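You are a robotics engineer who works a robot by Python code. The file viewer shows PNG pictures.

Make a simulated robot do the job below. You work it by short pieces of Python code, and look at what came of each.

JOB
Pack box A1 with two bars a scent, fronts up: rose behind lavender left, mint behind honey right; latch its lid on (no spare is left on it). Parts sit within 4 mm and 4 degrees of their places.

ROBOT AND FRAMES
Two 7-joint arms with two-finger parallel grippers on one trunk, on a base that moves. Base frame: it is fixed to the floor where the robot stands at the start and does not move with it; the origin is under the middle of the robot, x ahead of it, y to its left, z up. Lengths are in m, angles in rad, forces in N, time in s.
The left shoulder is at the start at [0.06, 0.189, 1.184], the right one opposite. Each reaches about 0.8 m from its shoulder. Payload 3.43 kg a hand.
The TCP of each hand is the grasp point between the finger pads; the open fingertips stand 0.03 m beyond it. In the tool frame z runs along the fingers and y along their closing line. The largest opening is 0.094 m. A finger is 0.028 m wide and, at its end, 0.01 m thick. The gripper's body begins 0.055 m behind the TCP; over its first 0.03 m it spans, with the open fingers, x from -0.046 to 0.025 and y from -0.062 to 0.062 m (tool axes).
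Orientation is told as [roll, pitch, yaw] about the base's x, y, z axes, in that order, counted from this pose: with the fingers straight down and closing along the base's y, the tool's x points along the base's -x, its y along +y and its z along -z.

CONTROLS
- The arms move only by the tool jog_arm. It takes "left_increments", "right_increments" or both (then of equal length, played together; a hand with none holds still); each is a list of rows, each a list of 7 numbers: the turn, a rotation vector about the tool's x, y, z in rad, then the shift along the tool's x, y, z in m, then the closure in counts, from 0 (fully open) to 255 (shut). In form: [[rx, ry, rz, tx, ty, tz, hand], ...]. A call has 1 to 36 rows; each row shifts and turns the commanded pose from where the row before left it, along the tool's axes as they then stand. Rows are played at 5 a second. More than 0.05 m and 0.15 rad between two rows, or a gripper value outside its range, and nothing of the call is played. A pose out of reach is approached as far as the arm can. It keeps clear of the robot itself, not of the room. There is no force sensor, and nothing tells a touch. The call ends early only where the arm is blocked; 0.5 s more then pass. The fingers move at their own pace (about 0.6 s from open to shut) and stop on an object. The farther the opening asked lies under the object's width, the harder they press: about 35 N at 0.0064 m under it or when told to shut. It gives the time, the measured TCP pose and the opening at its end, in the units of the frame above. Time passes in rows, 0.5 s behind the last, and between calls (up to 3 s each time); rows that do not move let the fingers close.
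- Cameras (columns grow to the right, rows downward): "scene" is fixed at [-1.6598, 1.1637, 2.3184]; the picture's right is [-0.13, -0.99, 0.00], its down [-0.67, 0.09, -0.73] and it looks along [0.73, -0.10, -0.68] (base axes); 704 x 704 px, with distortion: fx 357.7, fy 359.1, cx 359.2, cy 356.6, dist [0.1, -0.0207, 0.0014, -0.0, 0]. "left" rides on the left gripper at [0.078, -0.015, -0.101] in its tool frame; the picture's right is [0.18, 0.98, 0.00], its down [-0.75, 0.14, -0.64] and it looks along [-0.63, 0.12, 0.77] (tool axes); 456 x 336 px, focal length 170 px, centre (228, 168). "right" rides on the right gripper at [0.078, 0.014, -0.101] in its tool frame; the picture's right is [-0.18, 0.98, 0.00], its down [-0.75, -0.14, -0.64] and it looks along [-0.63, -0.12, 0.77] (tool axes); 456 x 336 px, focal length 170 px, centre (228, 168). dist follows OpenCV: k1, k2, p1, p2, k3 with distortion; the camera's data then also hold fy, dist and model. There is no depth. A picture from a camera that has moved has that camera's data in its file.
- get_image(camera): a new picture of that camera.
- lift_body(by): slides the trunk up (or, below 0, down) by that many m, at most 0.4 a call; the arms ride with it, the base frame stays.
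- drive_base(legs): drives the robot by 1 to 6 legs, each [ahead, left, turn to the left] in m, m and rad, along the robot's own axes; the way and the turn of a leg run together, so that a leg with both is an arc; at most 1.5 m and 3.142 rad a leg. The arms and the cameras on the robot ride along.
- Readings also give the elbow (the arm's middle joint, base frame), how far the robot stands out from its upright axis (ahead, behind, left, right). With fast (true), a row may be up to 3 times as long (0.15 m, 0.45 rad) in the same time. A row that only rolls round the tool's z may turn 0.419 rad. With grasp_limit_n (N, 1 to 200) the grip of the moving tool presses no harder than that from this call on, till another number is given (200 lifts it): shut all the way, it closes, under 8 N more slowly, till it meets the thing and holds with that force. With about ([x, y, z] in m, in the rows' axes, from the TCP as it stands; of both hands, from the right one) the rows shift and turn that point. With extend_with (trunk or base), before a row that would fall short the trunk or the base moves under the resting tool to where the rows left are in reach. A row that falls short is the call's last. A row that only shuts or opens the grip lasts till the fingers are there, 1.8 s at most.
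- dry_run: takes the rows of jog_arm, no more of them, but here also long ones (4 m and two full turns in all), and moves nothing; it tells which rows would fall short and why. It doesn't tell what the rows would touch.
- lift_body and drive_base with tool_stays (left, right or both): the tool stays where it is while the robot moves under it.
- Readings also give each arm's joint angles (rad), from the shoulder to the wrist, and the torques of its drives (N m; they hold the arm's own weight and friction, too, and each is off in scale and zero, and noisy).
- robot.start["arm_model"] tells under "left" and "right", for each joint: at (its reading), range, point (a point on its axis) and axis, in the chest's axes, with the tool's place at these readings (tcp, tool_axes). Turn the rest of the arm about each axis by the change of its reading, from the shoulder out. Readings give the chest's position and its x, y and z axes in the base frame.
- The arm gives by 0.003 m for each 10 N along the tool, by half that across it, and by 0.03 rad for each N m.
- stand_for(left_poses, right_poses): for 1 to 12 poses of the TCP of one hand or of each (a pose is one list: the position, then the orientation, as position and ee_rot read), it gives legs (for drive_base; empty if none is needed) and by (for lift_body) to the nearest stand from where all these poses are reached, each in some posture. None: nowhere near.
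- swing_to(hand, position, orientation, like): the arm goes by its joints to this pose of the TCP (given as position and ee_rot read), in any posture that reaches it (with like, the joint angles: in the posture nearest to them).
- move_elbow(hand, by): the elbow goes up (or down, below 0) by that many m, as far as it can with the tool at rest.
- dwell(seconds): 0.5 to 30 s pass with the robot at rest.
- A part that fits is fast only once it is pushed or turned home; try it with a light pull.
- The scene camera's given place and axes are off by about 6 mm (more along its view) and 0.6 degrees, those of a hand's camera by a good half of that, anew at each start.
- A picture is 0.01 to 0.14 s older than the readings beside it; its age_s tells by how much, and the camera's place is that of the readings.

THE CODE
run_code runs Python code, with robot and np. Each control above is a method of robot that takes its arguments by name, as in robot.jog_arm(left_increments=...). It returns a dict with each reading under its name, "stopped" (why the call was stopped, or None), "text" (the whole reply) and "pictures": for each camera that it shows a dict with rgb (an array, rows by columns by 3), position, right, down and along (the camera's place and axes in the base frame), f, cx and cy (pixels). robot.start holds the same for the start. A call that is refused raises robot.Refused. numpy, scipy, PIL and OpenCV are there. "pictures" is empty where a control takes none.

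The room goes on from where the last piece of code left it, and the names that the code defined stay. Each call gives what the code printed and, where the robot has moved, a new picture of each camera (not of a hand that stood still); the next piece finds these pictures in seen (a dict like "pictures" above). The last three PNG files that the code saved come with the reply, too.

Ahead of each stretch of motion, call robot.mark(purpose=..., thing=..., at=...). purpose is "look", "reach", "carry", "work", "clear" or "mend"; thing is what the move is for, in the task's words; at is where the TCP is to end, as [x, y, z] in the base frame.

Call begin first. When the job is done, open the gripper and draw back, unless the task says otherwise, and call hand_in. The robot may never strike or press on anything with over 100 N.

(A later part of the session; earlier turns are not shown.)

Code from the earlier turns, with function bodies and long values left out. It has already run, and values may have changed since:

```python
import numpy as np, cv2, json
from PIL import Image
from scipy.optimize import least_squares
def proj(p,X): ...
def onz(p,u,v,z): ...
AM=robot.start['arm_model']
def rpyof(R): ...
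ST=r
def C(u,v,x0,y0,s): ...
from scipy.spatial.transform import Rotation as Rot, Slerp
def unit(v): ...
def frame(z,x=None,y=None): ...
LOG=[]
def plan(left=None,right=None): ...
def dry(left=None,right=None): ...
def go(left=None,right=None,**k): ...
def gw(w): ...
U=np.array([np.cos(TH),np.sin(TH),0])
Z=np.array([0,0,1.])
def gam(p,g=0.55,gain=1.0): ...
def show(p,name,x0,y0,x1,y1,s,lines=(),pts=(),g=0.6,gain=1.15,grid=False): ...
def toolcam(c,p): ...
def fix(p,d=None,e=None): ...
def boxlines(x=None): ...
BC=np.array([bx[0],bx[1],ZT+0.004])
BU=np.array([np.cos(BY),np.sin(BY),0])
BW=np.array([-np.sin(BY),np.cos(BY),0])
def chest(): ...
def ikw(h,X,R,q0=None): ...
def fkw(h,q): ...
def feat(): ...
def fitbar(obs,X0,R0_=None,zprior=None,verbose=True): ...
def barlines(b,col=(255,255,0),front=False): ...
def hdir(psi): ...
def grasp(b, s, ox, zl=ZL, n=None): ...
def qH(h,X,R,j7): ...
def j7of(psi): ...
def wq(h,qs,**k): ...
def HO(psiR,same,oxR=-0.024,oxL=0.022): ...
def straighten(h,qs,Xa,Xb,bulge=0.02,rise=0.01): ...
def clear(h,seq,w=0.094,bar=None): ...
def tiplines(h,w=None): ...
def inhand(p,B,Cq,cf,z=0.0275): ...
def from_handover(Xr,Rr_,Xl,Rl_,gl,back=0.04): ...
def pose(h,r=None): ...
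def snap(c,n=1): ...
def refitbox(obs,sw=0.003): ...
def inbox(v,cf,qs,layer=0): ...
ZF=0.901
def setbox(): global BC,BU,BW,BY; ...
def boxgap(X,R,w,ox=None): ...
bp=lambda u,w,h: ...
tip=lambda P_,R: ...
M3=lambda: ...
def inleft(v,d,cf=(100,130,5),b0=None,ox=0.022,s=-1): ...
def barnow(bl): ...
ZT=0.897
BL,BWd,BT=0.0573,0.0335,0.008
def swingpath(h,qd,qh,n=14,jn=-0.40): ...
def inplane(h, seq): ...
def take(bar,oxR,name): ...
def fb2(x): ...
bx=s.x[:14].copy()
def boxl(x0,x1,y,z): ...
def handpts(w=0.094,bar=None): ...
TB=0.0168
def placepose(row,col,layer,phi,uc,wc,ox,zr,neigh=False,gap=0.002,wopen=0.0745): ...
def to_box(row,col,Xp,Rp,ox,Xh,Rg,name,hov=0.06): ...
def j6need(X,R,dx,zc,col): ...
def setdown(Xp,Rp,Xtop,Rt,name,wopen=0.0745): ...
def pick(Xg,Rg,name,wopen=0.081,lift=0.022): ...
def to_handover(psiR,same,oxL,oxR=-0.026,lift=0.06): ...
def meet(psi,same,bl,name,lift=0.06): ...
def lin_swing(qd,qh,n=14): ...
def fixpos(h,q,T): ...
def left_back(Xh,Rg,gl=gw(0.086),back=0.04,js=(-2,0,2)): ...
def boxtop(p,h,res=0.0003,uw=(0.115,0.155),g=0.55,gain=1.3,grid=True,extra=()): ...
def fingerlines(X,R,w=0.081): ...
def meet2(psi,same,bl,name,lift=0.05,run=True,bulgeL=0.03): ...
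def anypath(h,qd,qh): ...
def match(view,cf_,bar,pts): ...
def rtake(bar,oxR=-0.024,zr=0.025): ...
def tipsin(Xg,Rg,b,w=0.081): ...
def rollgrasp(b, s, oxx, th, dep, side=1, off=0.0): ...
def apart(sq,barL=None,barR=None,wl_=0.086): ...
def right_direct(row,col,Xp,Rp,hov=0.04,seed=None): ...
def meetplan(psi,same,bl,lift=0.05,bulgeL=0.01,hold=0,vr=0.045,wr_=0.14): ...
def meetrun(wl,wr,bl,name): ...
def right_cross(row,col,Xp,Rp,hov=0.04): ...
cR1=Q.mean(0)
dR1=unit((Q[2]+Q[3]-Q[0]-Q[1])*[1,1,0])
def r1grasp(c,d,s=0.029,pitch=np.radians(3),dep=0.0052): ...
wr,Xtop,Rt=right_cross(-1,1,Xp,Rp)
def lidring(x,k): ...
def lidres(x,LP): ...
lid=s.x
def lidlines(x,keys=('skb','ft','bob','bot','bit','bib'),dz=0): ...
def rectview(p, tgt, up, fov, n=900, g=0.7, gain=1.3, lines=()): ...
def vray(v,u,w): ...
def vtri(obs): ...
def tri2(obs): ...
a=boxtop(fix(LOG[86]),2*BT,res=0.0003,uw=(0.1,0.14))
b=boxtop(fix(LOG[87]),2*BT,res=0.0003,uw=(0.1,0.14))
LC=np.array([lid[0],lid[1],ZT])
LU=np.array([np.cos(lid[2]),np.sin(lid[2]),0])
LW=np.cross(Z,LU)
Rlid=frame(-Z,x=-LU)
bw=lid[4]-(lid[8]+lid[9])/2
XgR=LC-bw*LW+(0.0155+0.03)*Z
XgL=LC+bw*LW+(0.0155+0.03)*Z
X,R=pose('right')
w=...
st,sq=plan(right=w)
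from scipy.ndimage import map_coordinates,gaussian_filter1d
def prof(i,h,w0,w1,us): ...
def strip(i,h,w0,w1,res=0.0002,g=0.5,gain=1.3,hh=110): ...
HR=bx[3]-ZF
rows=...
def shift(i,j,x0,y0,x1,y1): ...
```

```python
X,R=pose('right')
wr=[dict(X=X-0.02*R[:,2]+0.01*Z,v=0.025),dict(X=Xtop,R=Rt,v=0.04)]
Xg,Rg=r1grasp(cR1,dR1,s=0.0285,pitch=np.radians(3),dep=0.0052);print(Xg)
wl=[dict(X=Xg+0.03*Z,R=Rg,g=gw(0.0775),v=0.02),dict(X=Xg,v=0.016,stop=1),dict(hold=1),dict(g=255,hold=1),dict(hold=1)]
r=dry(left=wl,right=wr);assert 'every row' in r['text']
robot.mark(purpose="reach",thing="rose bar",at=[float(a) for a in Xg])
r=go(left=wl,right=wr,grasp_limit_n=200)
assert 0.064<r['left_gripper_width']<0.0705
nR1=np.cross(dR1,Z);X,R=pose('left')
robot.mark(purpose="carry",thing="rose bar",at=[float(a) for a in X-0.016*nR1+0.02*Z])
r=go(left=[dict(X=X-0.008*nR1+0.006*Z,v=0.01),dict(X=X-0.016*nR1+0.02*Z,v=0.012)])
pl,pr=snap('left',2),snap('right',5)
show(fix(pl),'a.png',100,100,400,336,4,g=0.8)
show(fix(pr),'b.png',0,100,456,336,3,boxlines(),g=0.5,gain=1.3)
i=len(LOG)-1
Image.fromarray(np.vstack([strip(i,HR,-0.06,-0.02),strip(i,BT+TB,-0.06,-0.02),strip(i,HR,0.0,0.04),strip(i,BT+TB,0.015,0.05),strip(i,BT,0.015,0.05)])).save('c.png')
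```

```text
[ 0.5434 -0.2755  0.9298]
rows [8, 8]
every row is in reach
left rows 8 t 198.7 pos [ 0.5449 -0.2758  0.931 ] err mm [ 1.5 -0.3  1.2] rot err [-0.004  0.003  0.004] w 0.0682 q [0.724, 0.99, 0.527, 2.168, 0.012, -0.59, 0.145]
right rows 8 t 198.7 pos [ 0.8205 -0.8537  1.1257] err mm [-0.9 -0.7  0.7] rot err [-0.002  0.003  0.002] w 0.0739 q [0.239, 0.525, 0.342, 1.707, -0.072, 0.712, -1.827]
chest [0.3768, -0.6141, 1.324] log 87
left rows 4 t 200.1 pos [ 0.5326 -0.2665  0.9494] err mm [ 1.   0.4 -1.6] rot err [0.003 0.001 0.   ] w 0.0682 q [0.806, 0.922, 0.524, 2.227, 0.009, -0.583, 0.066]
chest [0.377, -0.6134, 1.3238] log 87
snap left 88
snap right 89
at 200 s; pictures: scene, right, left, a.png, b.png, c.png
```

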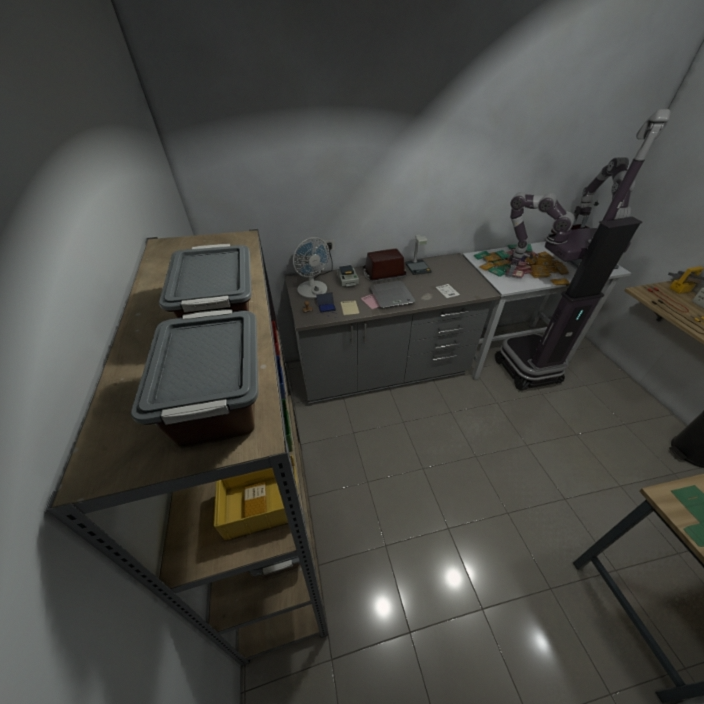

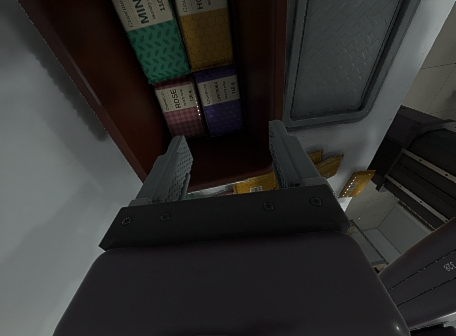

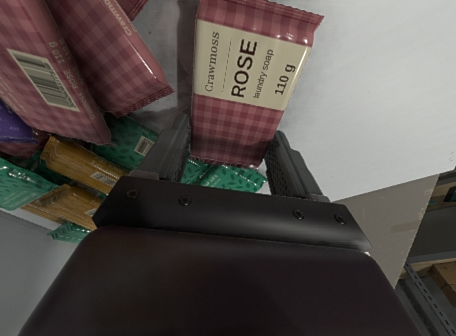

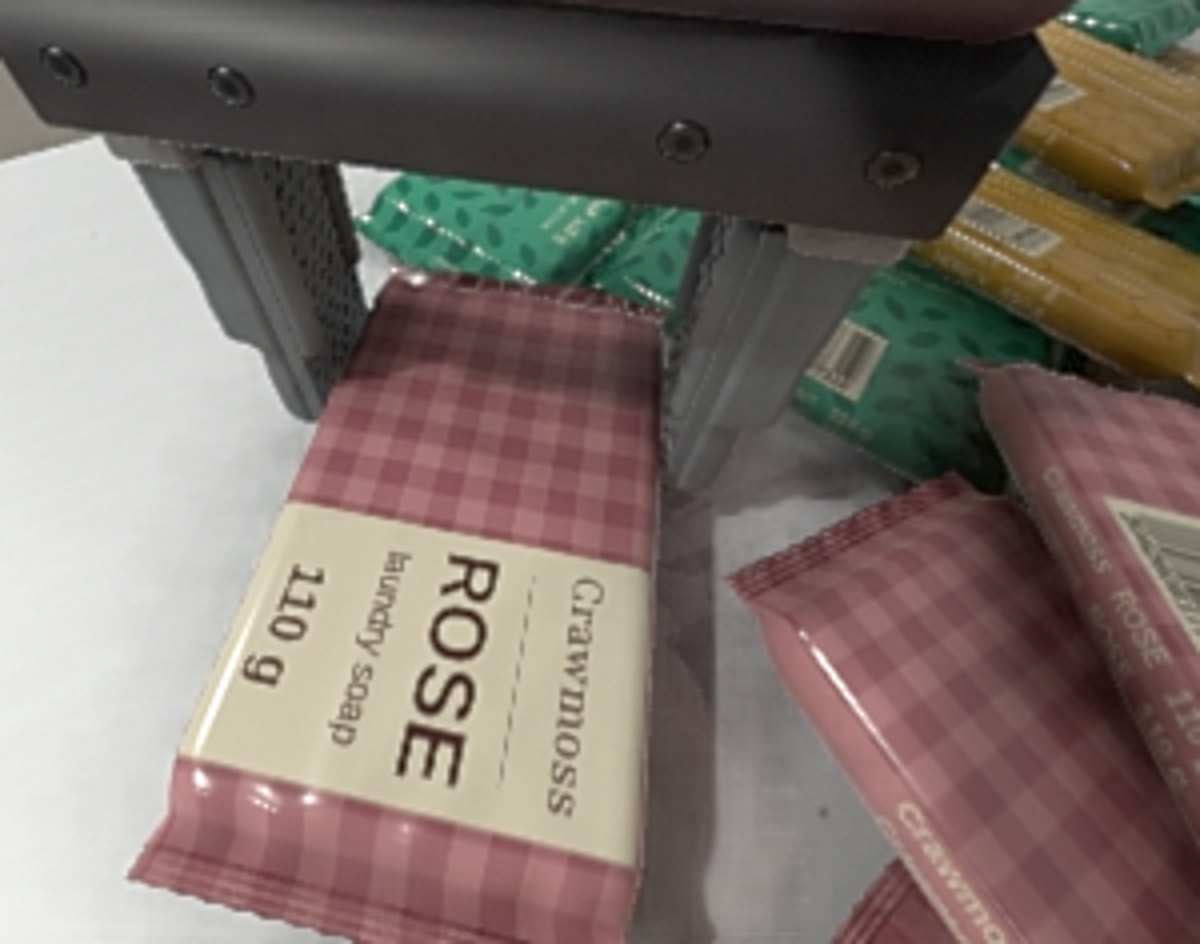

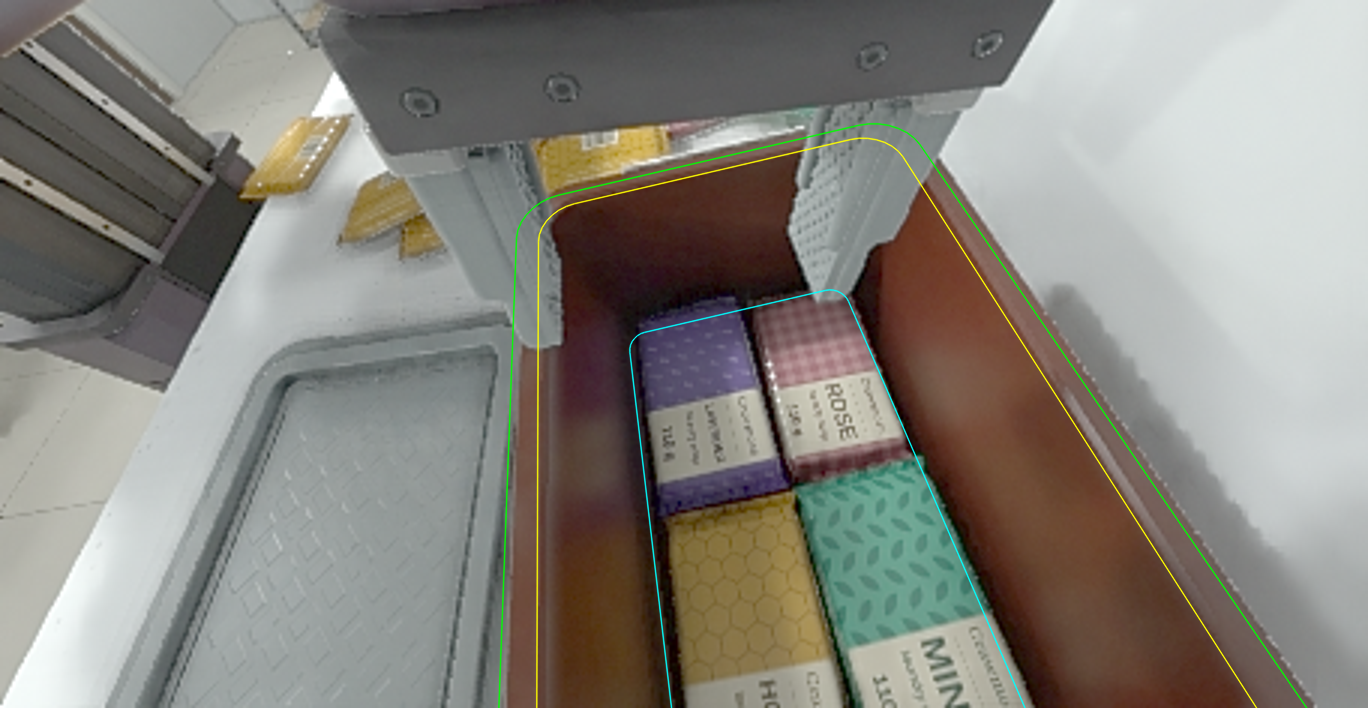

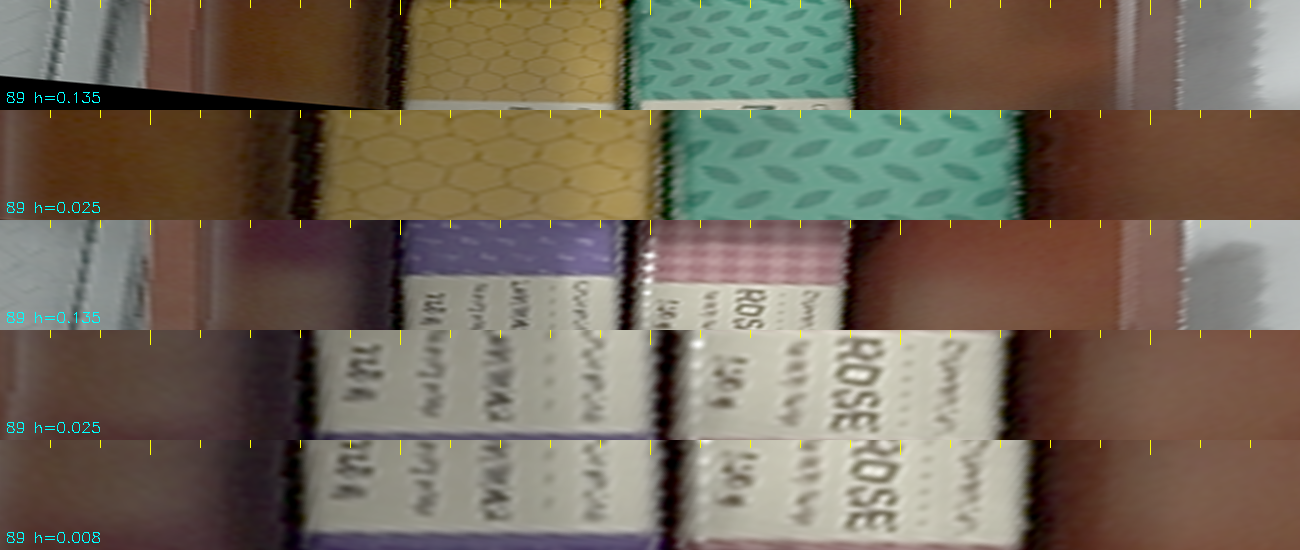

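```python
def edge_u(i,h,w_,u0,sgn,half=0.006):
    us=np.arange(u0-half,u0+half,0.0002);g=prof(i,h,w_-0.008,w_+0.008,us)
    v=g[:,1]/np.maximum(g[:,0],1)   # green over red: low on the box
    d=np.gradient(gaussian_filter1d(g[:,1],3))*sgn;return us[np.argmax(d)]
for i in(85,89):
    ws=np.array([-0.06,-0.04,-0.02,0,0.02,0.04,0.06,0.08])
    eb=np.array([edge_u(i,HR,w_,0.105,1) for w_ in ws]);ef=np.array([edge_u(i,HR,w_,-0.102,-1) for w_ in ws[1:-1]])
    print(i,(eb*1000).round(1),(ef*1000).round(1),np.polyfit(ws,eb,1).round(4),np.polyfit(ws[1:-1],ef,1).round(4))
tc_=fix(toolcam('left',LOG[88]));c88=(100,100,4)
for q,z in(((125,878),0.0245-0.0865*0.052),((392,270),0.0245+0.03*0.052),((668,318),0.0245+0.03*0.052)):
    print(onz(tc_,*C(*q,*c88),z).round(4))
for q in((290,503),(647,570),(178,757),(636,866)):
    print('label',onz(tc_,*C(*q,*c88),0.0245-0.05*0.052-0.006).round(4))
```

```text
85 [103.2 102.8 103.  103.  103.4 103.6 103.4 103.4] [-103.6 -103.4 -103.4 -103.6 -103.8 -103.4] [0.0039 0.1032] [-0.0006 -0.1035]
89 [105.2 105.4 105.8 105.8 106.4 106.8 107.  107.2] [-100.8 -100.2 -106.2 -104.8  -99.8  -99.2] [0.0152 0.106 ] [ 0.0151 -0.102 ]
[0.0868 0.035  0.02  ]
[-0.0286  0.0336  0.0261]
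[-0.0265 -0.0348  0.0261]
label [0.0353 0.0316 0.0159]
label [ 0.0349 -0.0317  0.0159]
label [0.0731 0.0329 0.0159]
label [ 0.0728 -0.0324  0.0159]
at 200 s; pictures: none, as the robot has not moved
```

```python
bx[:2]+=0.0033*BU[:2];bx[2]-=0.012;setbox();print(BC,BU)
print(np.array(AM['left']['range']).round(2).tolist())
cb=np.array([0.0288,0,0.0236]);pit0=np.radians(3)
Rb=np.array([[np.cos(pit0),0,np.sin(pit0)],[0,1,0],[-np.sin(pit0),0,np.cos(pit0)]])   # bar axes in the tool (x to the label end, z down)
barpts=np.array([(sx*0.059,sy*0.0345,sz*(BT if k else 0.001)) if not k else (sx*0.05,sy*0.0345,sz*BT) for k in(0,1) for sx in(1,-1) for sy in(1,-1) for sz in(1,-1)])@Rb.T+cb
def gaps(Hp,X,R):
    Q=Hp@R.T+X-BC;u,v,h=Q@BU,Q@BW,Q[:,2];m=h<0.136
    return [round(float(a)*1000,1) for a in((0.0755+0.118*h-abs(u))[m].min(),(0.117+0.118*h-abs(v))[m].min(),h.min())] if m.any() else None
def leftplace(ph,extra,uc,wc,gap=0.003):
    Rbar=frame(-Z*np.cos(ph)+BU*np.sin(ph),x=-BW)@Rot.from_rotvec([0,-extra,0]).as_matrix()
    R=Rbar@Rb.T;X=BC+uc*BU+wc*BW+0.06*Z-R@cb
    X=X+Z*(2*TB+gap-((handpts(0.0745)@R.T+X)[:,2].min()-ZF));return X,R
for ph,ex in((24,0),(24,1.5),(22,1.5)):
    Xq,Rq=leftplace(np.radians(ph),np.radians(ex),0.0345,0.060)
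    print(ph,ex,(Rq[:,2]@M3()).round(3),gaps(handpts(0.0745),Xq,Rq),gaps(barpts,Xq,Rq),'sensor',((np.array([(-0.046,y,-0.06) for y in(-0.018,0.018)])@Rq.T+Xq-BC)@M3()*1000).round(0).tolist(),ikw('left',Xq,Rq,[-0.9,1.4,0,0.9,2.5,-0.8,-0.15]))
Xq,Rq=leftplace(np.radians(24),np.radians(1.5),0.0345,0.060)
Xqt=Xq+[0,0,1.13-Xq[2]];Xqt+=(0.005-(Xqt-BC)@BU)*BU-0.012*BW
qt,e=ikw('left',Xqt,Rq,[-0.9,1.0,0,1.2,2.5,-0.8,-0.15]);print(qt,e)
X,R=pose('left');X1=X+np.array([0.03,0.01,0.05]);q1,e=ikw('left',X1,R);print(q1,e)
qs0=lin_swing(q1,qt,14);ql=[]
for i,q in enumerate(qs0):
    s=i/13;q=q.copy();q[5]+=0.3*np.sin(np.pi*s);T=fkw('left',q)[0]
    P0,P1,P2=X1,np.array([0.80,-0.36,1.16]),Xqt
    T=(1-s)**2*P0+2*s*(1-s)*P1+s*s*P2+0.02*np.sin(np.pi*s)*Z
    ql.append(fixpos('left',q,T));print(ql[-1].round(2),T.round(3),np.degrees(np.arccos(-fkw('left',ql[-1])[1][2,2])).round(0))
```

```text
[ 0.8505 -0.8825  0.901 ] [0.9857 0.1683 0.    ]
[[-2.25, 2.25], [-0.31, 2.71], [-0.45, 1.66], [0.03, 2.57], [-2.86, 2.86], [-2.01, 0.96], [-3.0, 3.0]]
24 0 [ 0.406  0.052 -0.912] [4.4, 2.4, 36.6] [14.2, 3.4, 39.6] sensor [[15.0, 130.0, 148.0], [-17.0, 130.0, 133.0]] (array([-0.9381,  1.4317,  0.0106,  0.8848,  2.542 , -0.7178, -0.1219]), np.float64(5.367522005478571e-07))
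24 1.5 [ 0.405  0.078 -0.911] [4.6, 4.9, 36.6] [13.5, 3.5, 38.1] sensor [[15.0, 128.0, 149.0], [-18.0, 128.0, 135.0]] (array([-0.9443,  1.462 , -0.0092,  0.8453,  2.5547, -0.7704, -0.1365]), np.float64(1.2413405318854375e-06))
22 1.5 [ 0.373  0.078 -0.924] [3.7, 4.9, 36.6] [13.0, 3.5, 37.6] sensor [[18.0, 128.0, 149.0], [-16.0, 128.0, 135.0]] (array([-0.9329,  1.4836, -0.0279,  0.818 ,  2.6163, -0.7925, -0.2026]), np.float64(3.161180135640223e-06))
[-0.9859  1.1246 -0.0371  1.0633  2.6241 -0.9132 -0.2023] 4.283418955134884e-06
[ 0.7164  0.7487  0.42    2.3175  0.0277 -0.394   0.1374] 2.389123327929637e-06
[ 0.72  0.75  0.42  2.32  0.03 -0.39  0.14] [ 0.562 -0.256  0.999] 3.0
[ 0.49  0.65  0.38  2.37  0.23 -0.36  0.11] [ 0.598 -0.274  1.027] 7.0
[ 0.29  0.57  0.34  2.4   0.43 -0.33  0.09] [ 0.631 -0.296  1.053] 11.0
[ 0.12  0.5   0.3   2.42  0.63 -0.31  0.06] [ 0.662 -0.323  1.076] 14.0
[-0.03  0.46  0.27  2.41  0.83 -0.31  0.03] [ 0.69  -0.353  1.096] 18.0
[-0.18  0.43  0.24  2.39  1.03 -0.31  0.01] [ 0.716 -0.387  1.113] 21.0
[-0.33  0.42  0.22  2.34  1.23 -0.34 -0.02] [ 0.74  -0.425  1.127] 24.0
[-0.46  0.44  0.2   2.27  1.43 -0.38 -0.05] [ 0.762 -0.468  1.137] 27.0
[-0.59  0.48  0.18  2.17  1.63 -0.43 -0.07] [ 0.781 -0.514  1.144] 29.0
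[-0.71  0.55  0.16  2.03  1.83 -0.51 -0.1 ] [ 0.798 -0.565  1.147] 31.0
[-0.81  0.65  0.13  1.85  2.02 -0.59 -0.12] [ 0.813 -0.619  1.147] 32.0
[-0.89  0.77  0.09  1.64  2.22 -0.69 -0.15] [ 0.825 -0.678  1.144] 32.0
[-0.95  0.93  0.04  1.38  2.42 -0.8  -0.18] [ 0.835 -0.741  1.138] 29.0
[-0.99  1.12 -0.04  1.06  2.62 -0.91 -0.2 ] [ 0.843 -0.808  1.13 ] 24.0
at 200 s; pictures: none, as the robot has not moved
```

```python
wl=wq('left',ql);wl[0]['v']=0.025;wl[-1].update(X=Xqt,R=Rq)
Xqh=Xq+0.04*Z-0.002*BU-0.003*BW
wl.append(dict(X=Xqh,R=Rq,v=0.03))
wr=[dict(X=[0.70,-0.99,1.115],R=frame(-Z,x=unit(-BW-U)),v=0.035),dict(X=XgR+0.06*Z,R=Rlid,g=gw(0.035),v=0.03)]
st,sq=plan(left=wl,right=wr)
Hp=np.vstack([handpts(0.069),barpts])
print('min z',[round(float((Hp@R.T+X)[:,2].min()),3) for X,R,g in sq['left']])
print([(gaps(handpts(0.069),X,R),gaps(barpts,X,R)) for X,R,g in sq['left'][-7:]])
print(apart(sq).min(),clear('right',sq['right'])[:,1].min())
r=dry(left=wl,right=wr);assert 'every row' in r['text']
robot.mark(purpose="carry",thing="rose bar",at=[float(a) for a in Xq])
r=go(left=wl,right=wr)
pl,pr=snap('left',5),snap('right',5)
show(fix(pl),'a.png',0,100,456,336,3,boxlines(),g=0.5,gain=1.3)
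Image.fromarray(boxtop(fix(pl),BT+TB,res=0.00025,uw=(0.1,0.14))).save('b.png')
show(fix(pr),'c.png',0,100,456,336,3,lidlines(lid,('ft','bot','bit')),g=0.7,gain=1.3)
```

```text
min z [0.922, 0.941, 0.962, 0.982, 1.001, 1.02, 1.037, 1.05, 1.06, 1.068, 1.073, 1.077, 1.079, 1.08, 1.08, 1.081, 1.082, 1.082, 1.071, 1.043, 1.013, 0.988, 0.979]
[(None, None), (None, None), (None, None), (None, None), ([64.7, 33.3, 112.5], [82.4, 18.4, 112.8]), ([16.3, 28.1, 87.0], [22.8, 13.2, 87.3]), ([13.7, 26.2, 77.7], [20.2, 11.3, 78.1])]
0.178 1.0819358615046786
rows [23, 23]
every row is in reach
left rows 23 t 205.7 pos [ 0.8571 -0.798   1.0236] err mm [-1.  -1.9 -1.5] rot err [ 0.003  0.003 -0.004] w 0.0682 q [-0.949, 1.426, -0.171, 1.037, 2.562, -0.777, -0.141]
right rows 23 t 205.7 pos [ 0.6018 -1.0367  1.0027] err mm [ 0.2 -1.   0.2] rot err [0.003 0.001 0.001] w 0.0347 q [1.136, 0.567, 0.663, 1.915, 0.091, -0.003, -1.206]
chest [0.3772, -0.6168, 1.325] log 89
snap left 90
snap right 91
at 206 s; pictures: scene, right, left, a.png, b.png, c.png
```

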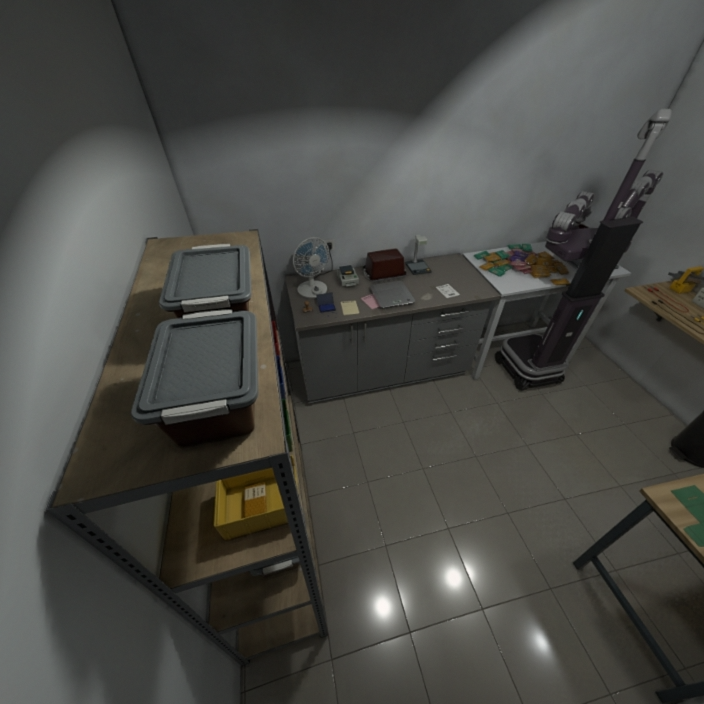

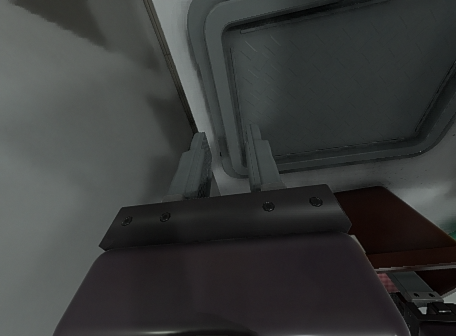

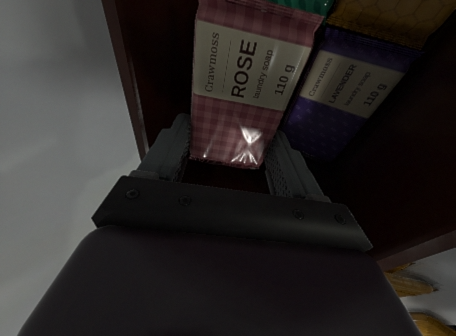

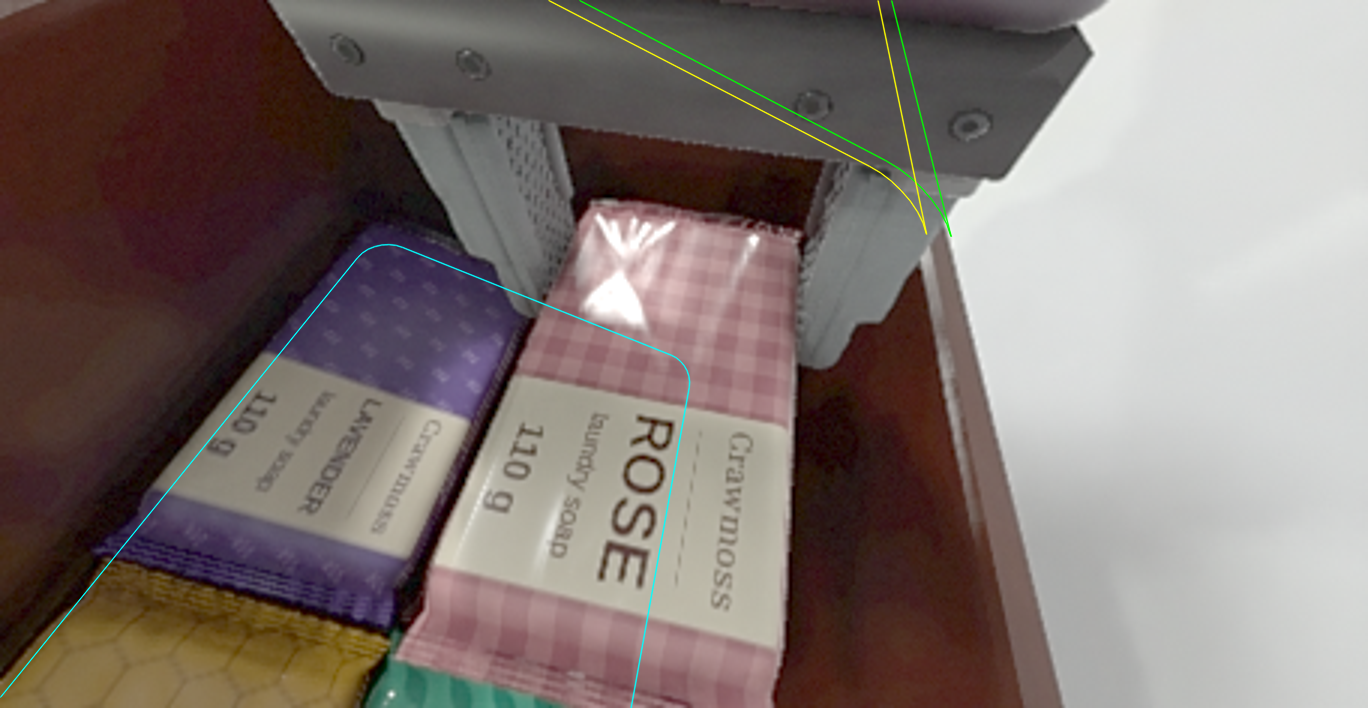

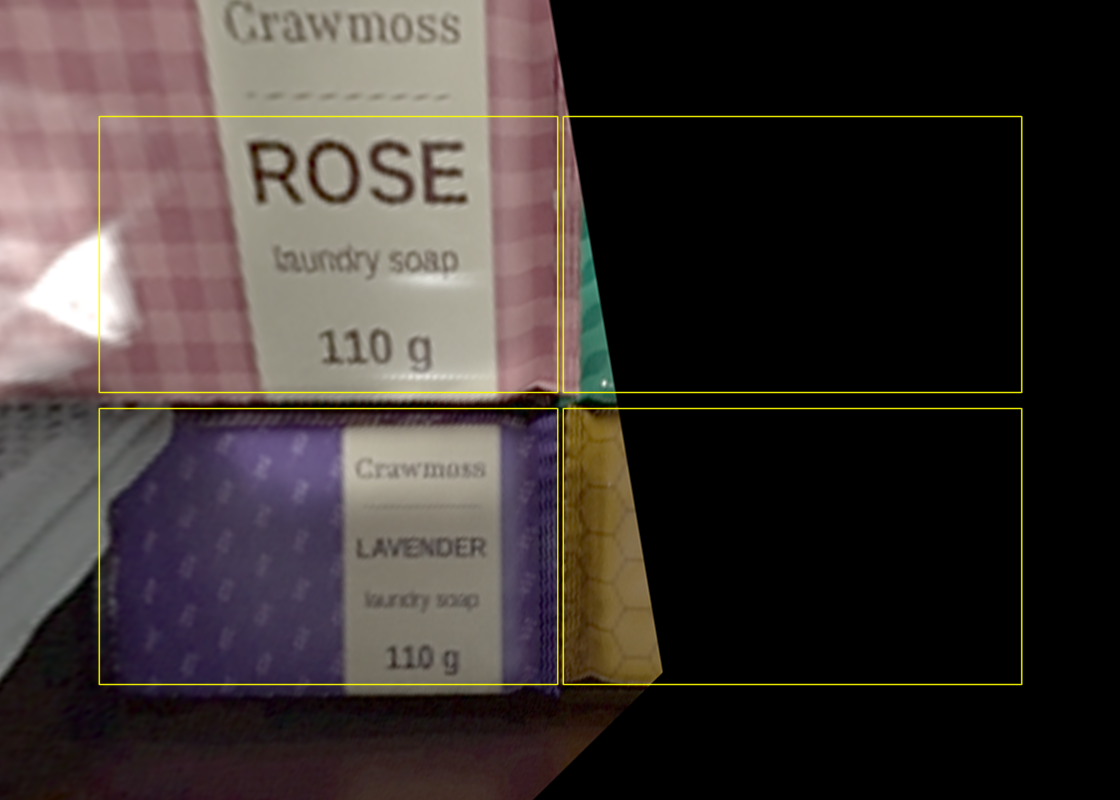

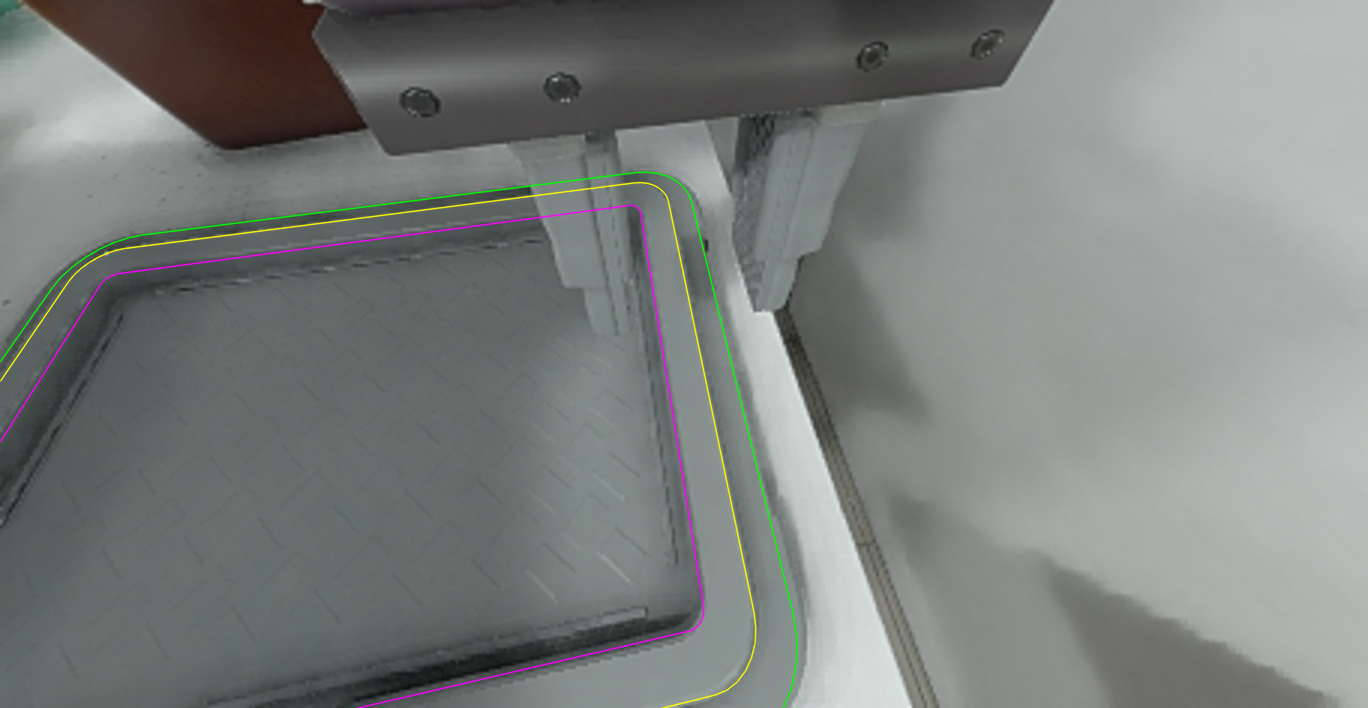

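```python
print(((pose('left')[0]-Xqh)@M3()*1000).round(1))
Xq2=Xq-0.002*BU
w=[dict(X=Xq2,R=Rq,v=0.016,stop=1)]
r=dry(left=w);assert 'every row' in r['text']
robot.mark(purpose="carry",thing="rose bar",at=[float(a) for a in Xq2])
r=go(left=w)
p0=snap('left',3);e=(pose('left')[0]-Xq2)@M3()*1000;print('at',e.round(1))
show(fix(p0),'a.png',0,100,456,336,3,boxlines(),g=0.5,gain=1.3)
assert np.abs(e).max()<2.2
robot.mark(purpose="clear",thing="rose bar",at=[float(a) for a in Xqt])
r=go(left=[dict(g=gw(0.0745),hold=2)])
p1=snap('left',4)
show(fix(p1),'b.png',0,100,456,336,3,boxlines(),g=0.5,gain=1.3)
Image.fromarray(boxtop(fix(p1),BT+TB,res=0.00025,uw=(0.1,0.14))).save('c.png')
```

```text
[-1.2 -2.2 -2.1]
rows [4]
every row is in reach
left rows 4 t 206.9 pos [ 0.8584 -0.793   0.9851] err mm [ 0.8  0.2 -0. ] rot err [-0.001 -0.002 -0.002] w 0.0682 q [-0.942, 1.499, -0.147, 0.993, 2.525, -0.724, -0.099]
chest [0.3773, -0.6167, 1.325] log 91
snap left 92
at [ 0.7  1.3 -0.7]
left rows 2 t 207.7 pos [ 0.8585 -0.7934  0.984 ] err mm [ 0.5 -1.6 -0.4] rot err [ 0.002  0.    -0.   ] w 0.0741 q [-0.942, 1.506, -0.148, 0.981, 2.532, -0.733, -0.108]
chest [0.3771, -0.6167, 1.325] log 92
snap left 93
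at 208 s; pictures: scene, left, a.png, b.png, c.png
```

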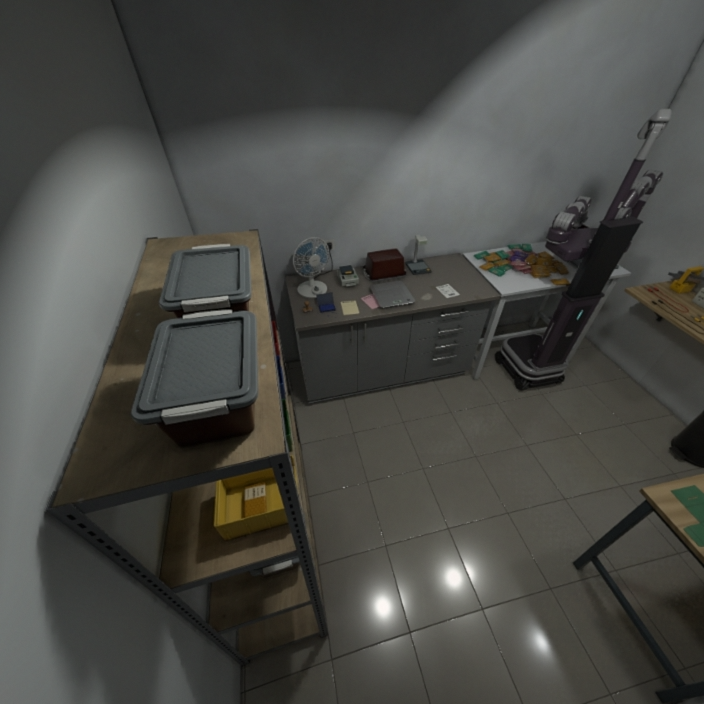

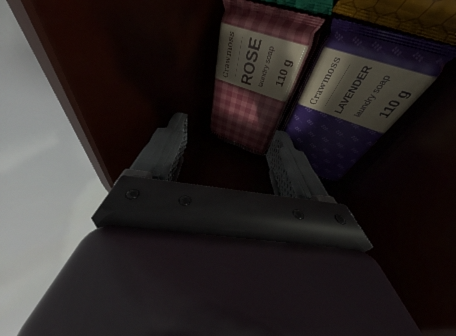

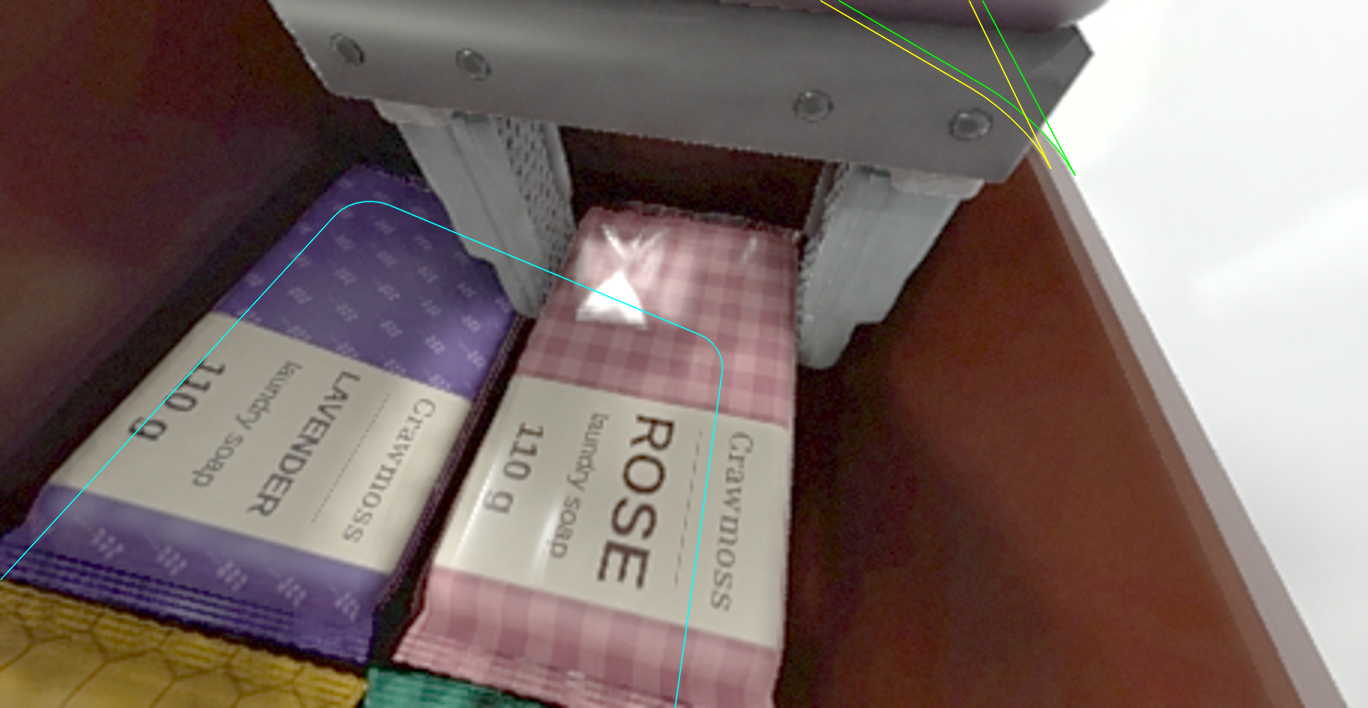

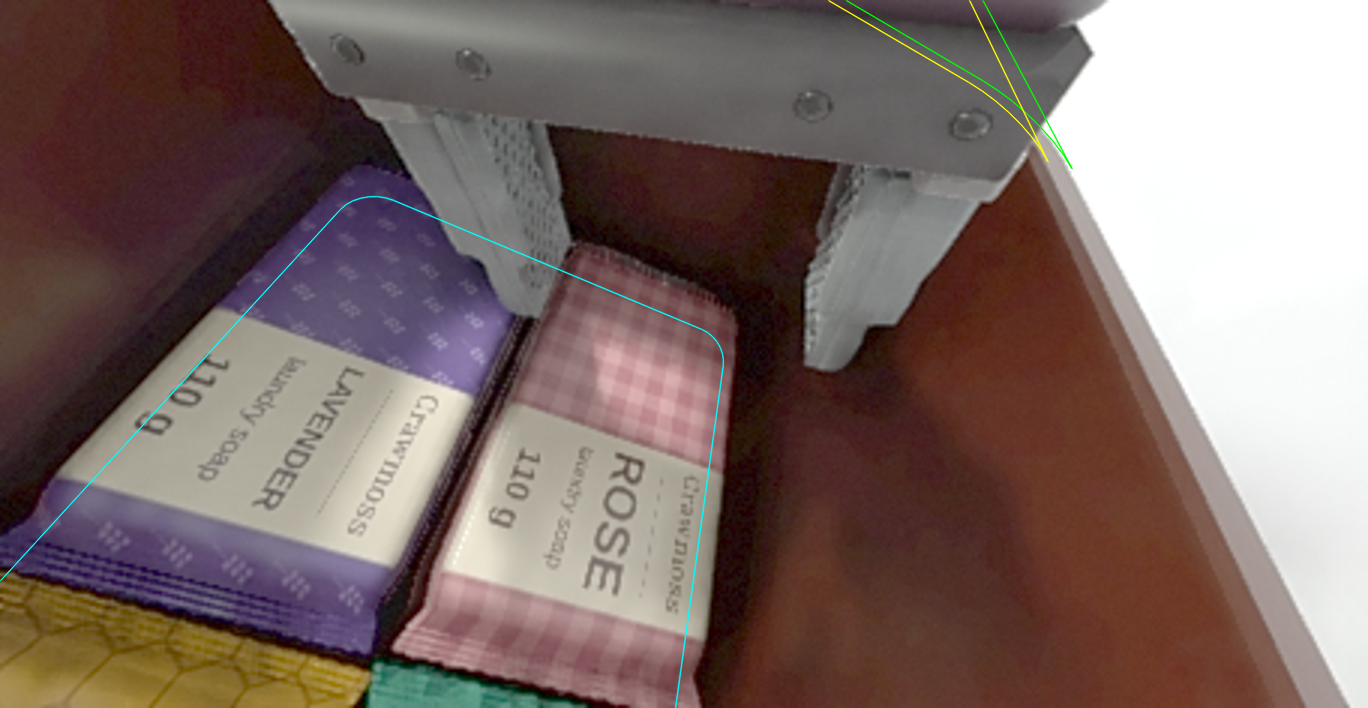

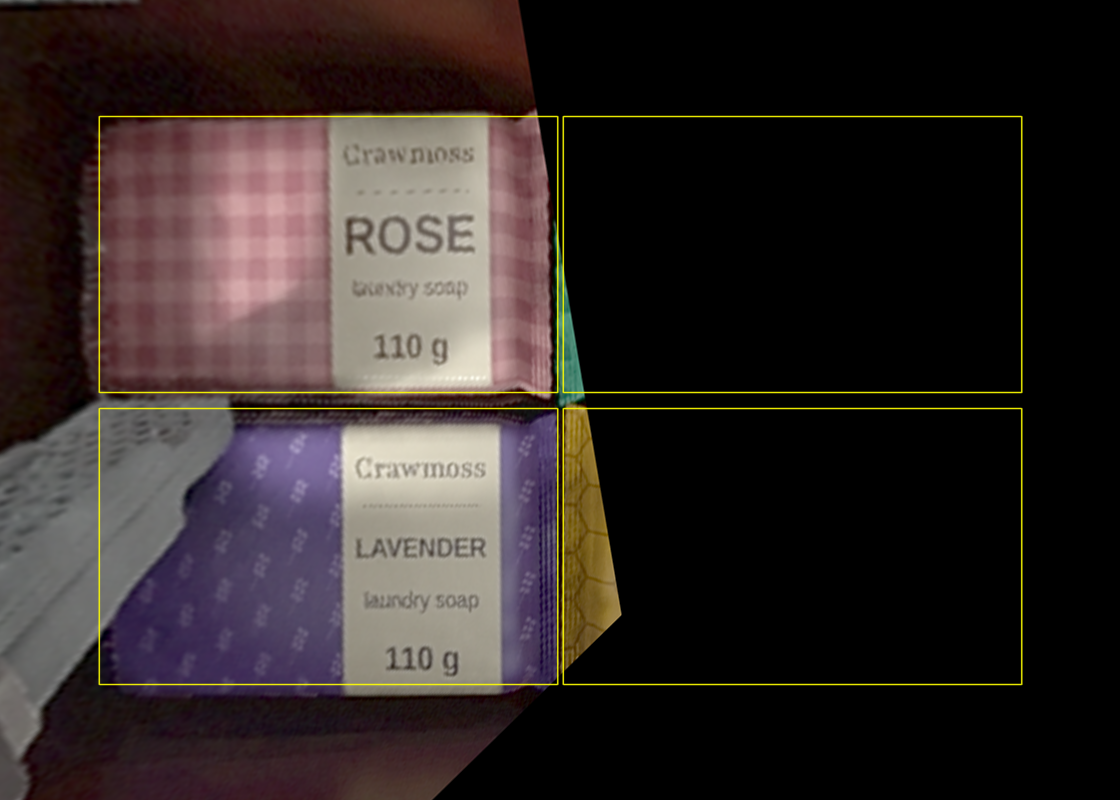

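```python
def wstrip(i,h,u0,u1,res=0.00025,g=0.55,gain=1.3,hh=70):
    p=fix(LOG[i]);ws=np.arange(0.17,-0.17,-res);us=np.linspace(u1,u0,hh)
    Wg,Ug=np.meshgrid(ws,us);uv=proj(p,BC+Ug.ravel()[:,None]*BU+Wg.ravel()[:,None]*BW+h*Z).reshape(Ug.shape+(2,)).astype(np.float32)
    im=cv2.remap(np.ascontiguousarray(gam(p,g,gain)['rgb']),uv[...,0],uv[...,1],cv2.INTER_CUBIC)
    for w_ in np.arange(-0.16,0.161,0.01):
        x=int(round((0.17-w_)/res));cv2.line(im,(x,0),(x,14 if round(w_*100)%5==0 else 7),(255,255,0),1)
    cv2.putText(im,'%d h=%.3f u=%.2f'%(i,h,(u0+u1)/2),(5,hh-8),0,0.45,(0,255,255),1)
    return im
rows=[wstrip(79,HR,-0.075,-0.06),wstrip(79,HR,0.06,0.075),wstrip(89,HR,-0.075,-0.06),wstrip(89,HR,0.0,0.015),
 wstrip(79,2*TB,0.012,0.027),wstrip(89,2*TB,0.012,0.027),wstrip(79,2*TB,-0.06,-0.045),wstrip(89,2*TB,-0.06,-0.045),wstrip(93,2*TB,-0.06,-0.045),wstrip(93,2*TB,0.012,0.027),
 wstrip(79,TB,0.012,0.027),wstrip(89,TB,0.012,0.027),wstrip(79,TB,-0.06,-0.045),wstrip(51,TB,-0.06,-0.045),wstrip(51,TB,0.012,0.027)]
Image.fromarray(np.vstack(rows)).save('a.png')
```

```text
at 208 s; pictures: a.png
```

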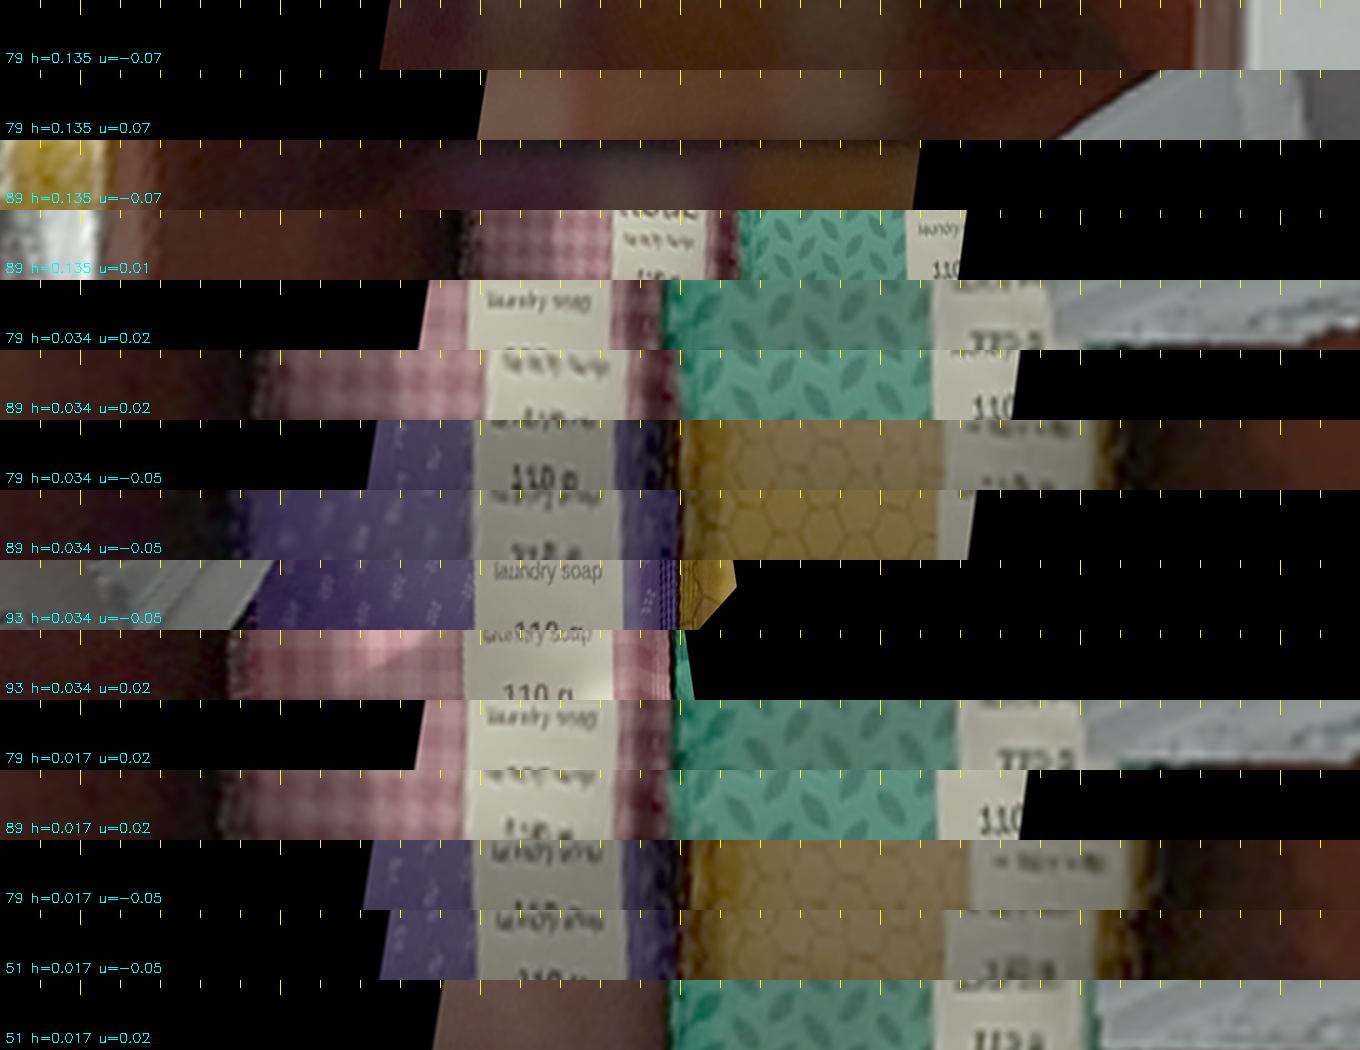

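```python
bx[:2]+=0.0012*BW[:2];setbox()
def P6(X,R): return [float(a) for a in X]+[float(a) for a in rpyof(R)]
Rbox=frame(-Z,x=-BU);zt=bx[3]+0.018+0.0155+0.03-0.0145
Lp=[P6(XgL,Rlid),P6(XgL+0.05*Z,Rlid)];Rp_=[P6(XgR,Rlid),P6(XgR+0.05*Z,Rlid)]
def sf(l,r):
    o=robot.stand_for(left_poses=l,right_poses=r);print(o.get('text'))
sf(Lp,Rp_)
Lp2=Lp+[P6(XgL+0.15*Z,Rlid)];Rp2=Rp_+[P6(XgR+0.15*Z,Rlid)]
sf(Lp2,Rp2)
top=BC*[1,1,0]+Z*1.07
Lp3=[P6(top+bw*BW,Rbox),P6(top+bw*BW+0.04*Z,Rbox)];Rp3=[P6(top-bw*BW,Rbox),P6(top-bw*BW+0.04*Z,Rbox)]
RlL=frame(unit(-Z-BW),x=-BU);RlR=frame(unit(-Z+BW),x=-BU)
Lp3.append(P6(BC+0.185*BW+0.11*Z,RlL));Rp3.append(P6(BC-0.185*BW+0.11*Z,RlR))
sf(Lp3,Rp3);sf(Lp2+Lp3,Rp2+Rp3)
print({k:v for k,v in ST.items() if 'stand' in k or 'base' in k or 'elbow' in k})
print(ikw('left',BC+0.185*BW+0.11*Z,RlL,[-0.6,1,0.2,1.5,-1.5,-0.7,2.5]),ikw('left',BC+0.185*BW+0.11*Z,RlL,[-0.6,1,0.2,1.5,1.3,0.7,-0.5]),ikw('right',BC-0.185*BW+0.11*Z,RlR,[0.6,1,0.2,1.5,1.3,0.7,-1.5]),ikw('right',BC-0.185*BW+0.11*Z,RlR,[0.6,1,0.2,1.5,-1.5,-0.7,1]))
```

```text
legs: [[-0.075, 0.0, 0.0]]
by: 0.0
legs: [[-0.15, -0.075, 0.0]]
by: 0.0
legs: [[0.0, -0.15, 0.0]]
by: -0.1
legs: None
by: None
{'left_elbow': [0.6263, -0.6575, 1.3351], 'right_elbow': [0.5838, -1.0064, 1.4779], 'stands out': [0.517, 0.248, 0.277, 0.508]}
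(array([-0.4492,  1.0038,  0.3735,  1.4918, -1.3428, -0.6869,  1.9496]), np.float64(9.62027191431445e-06)) (array([-0.4492,  0.966 ,  0.4518,  1.4365,  1.7809,  0.6839, -1.1689]), np.float64(1.5390890336172887e-05)) (array([ 0.8281,  1.3941, -0.2148,  1.3154,  0.5311,  0.9599, -1.1929]), np.float64(0.08302647991959368)) (array([ 0.8517,  1.8319, -0.2149,  0.3432, -2.6736, -1.7275,  2.1955]), np.float64(0.02679464896009312))
at 208 s; pictures: scene
```

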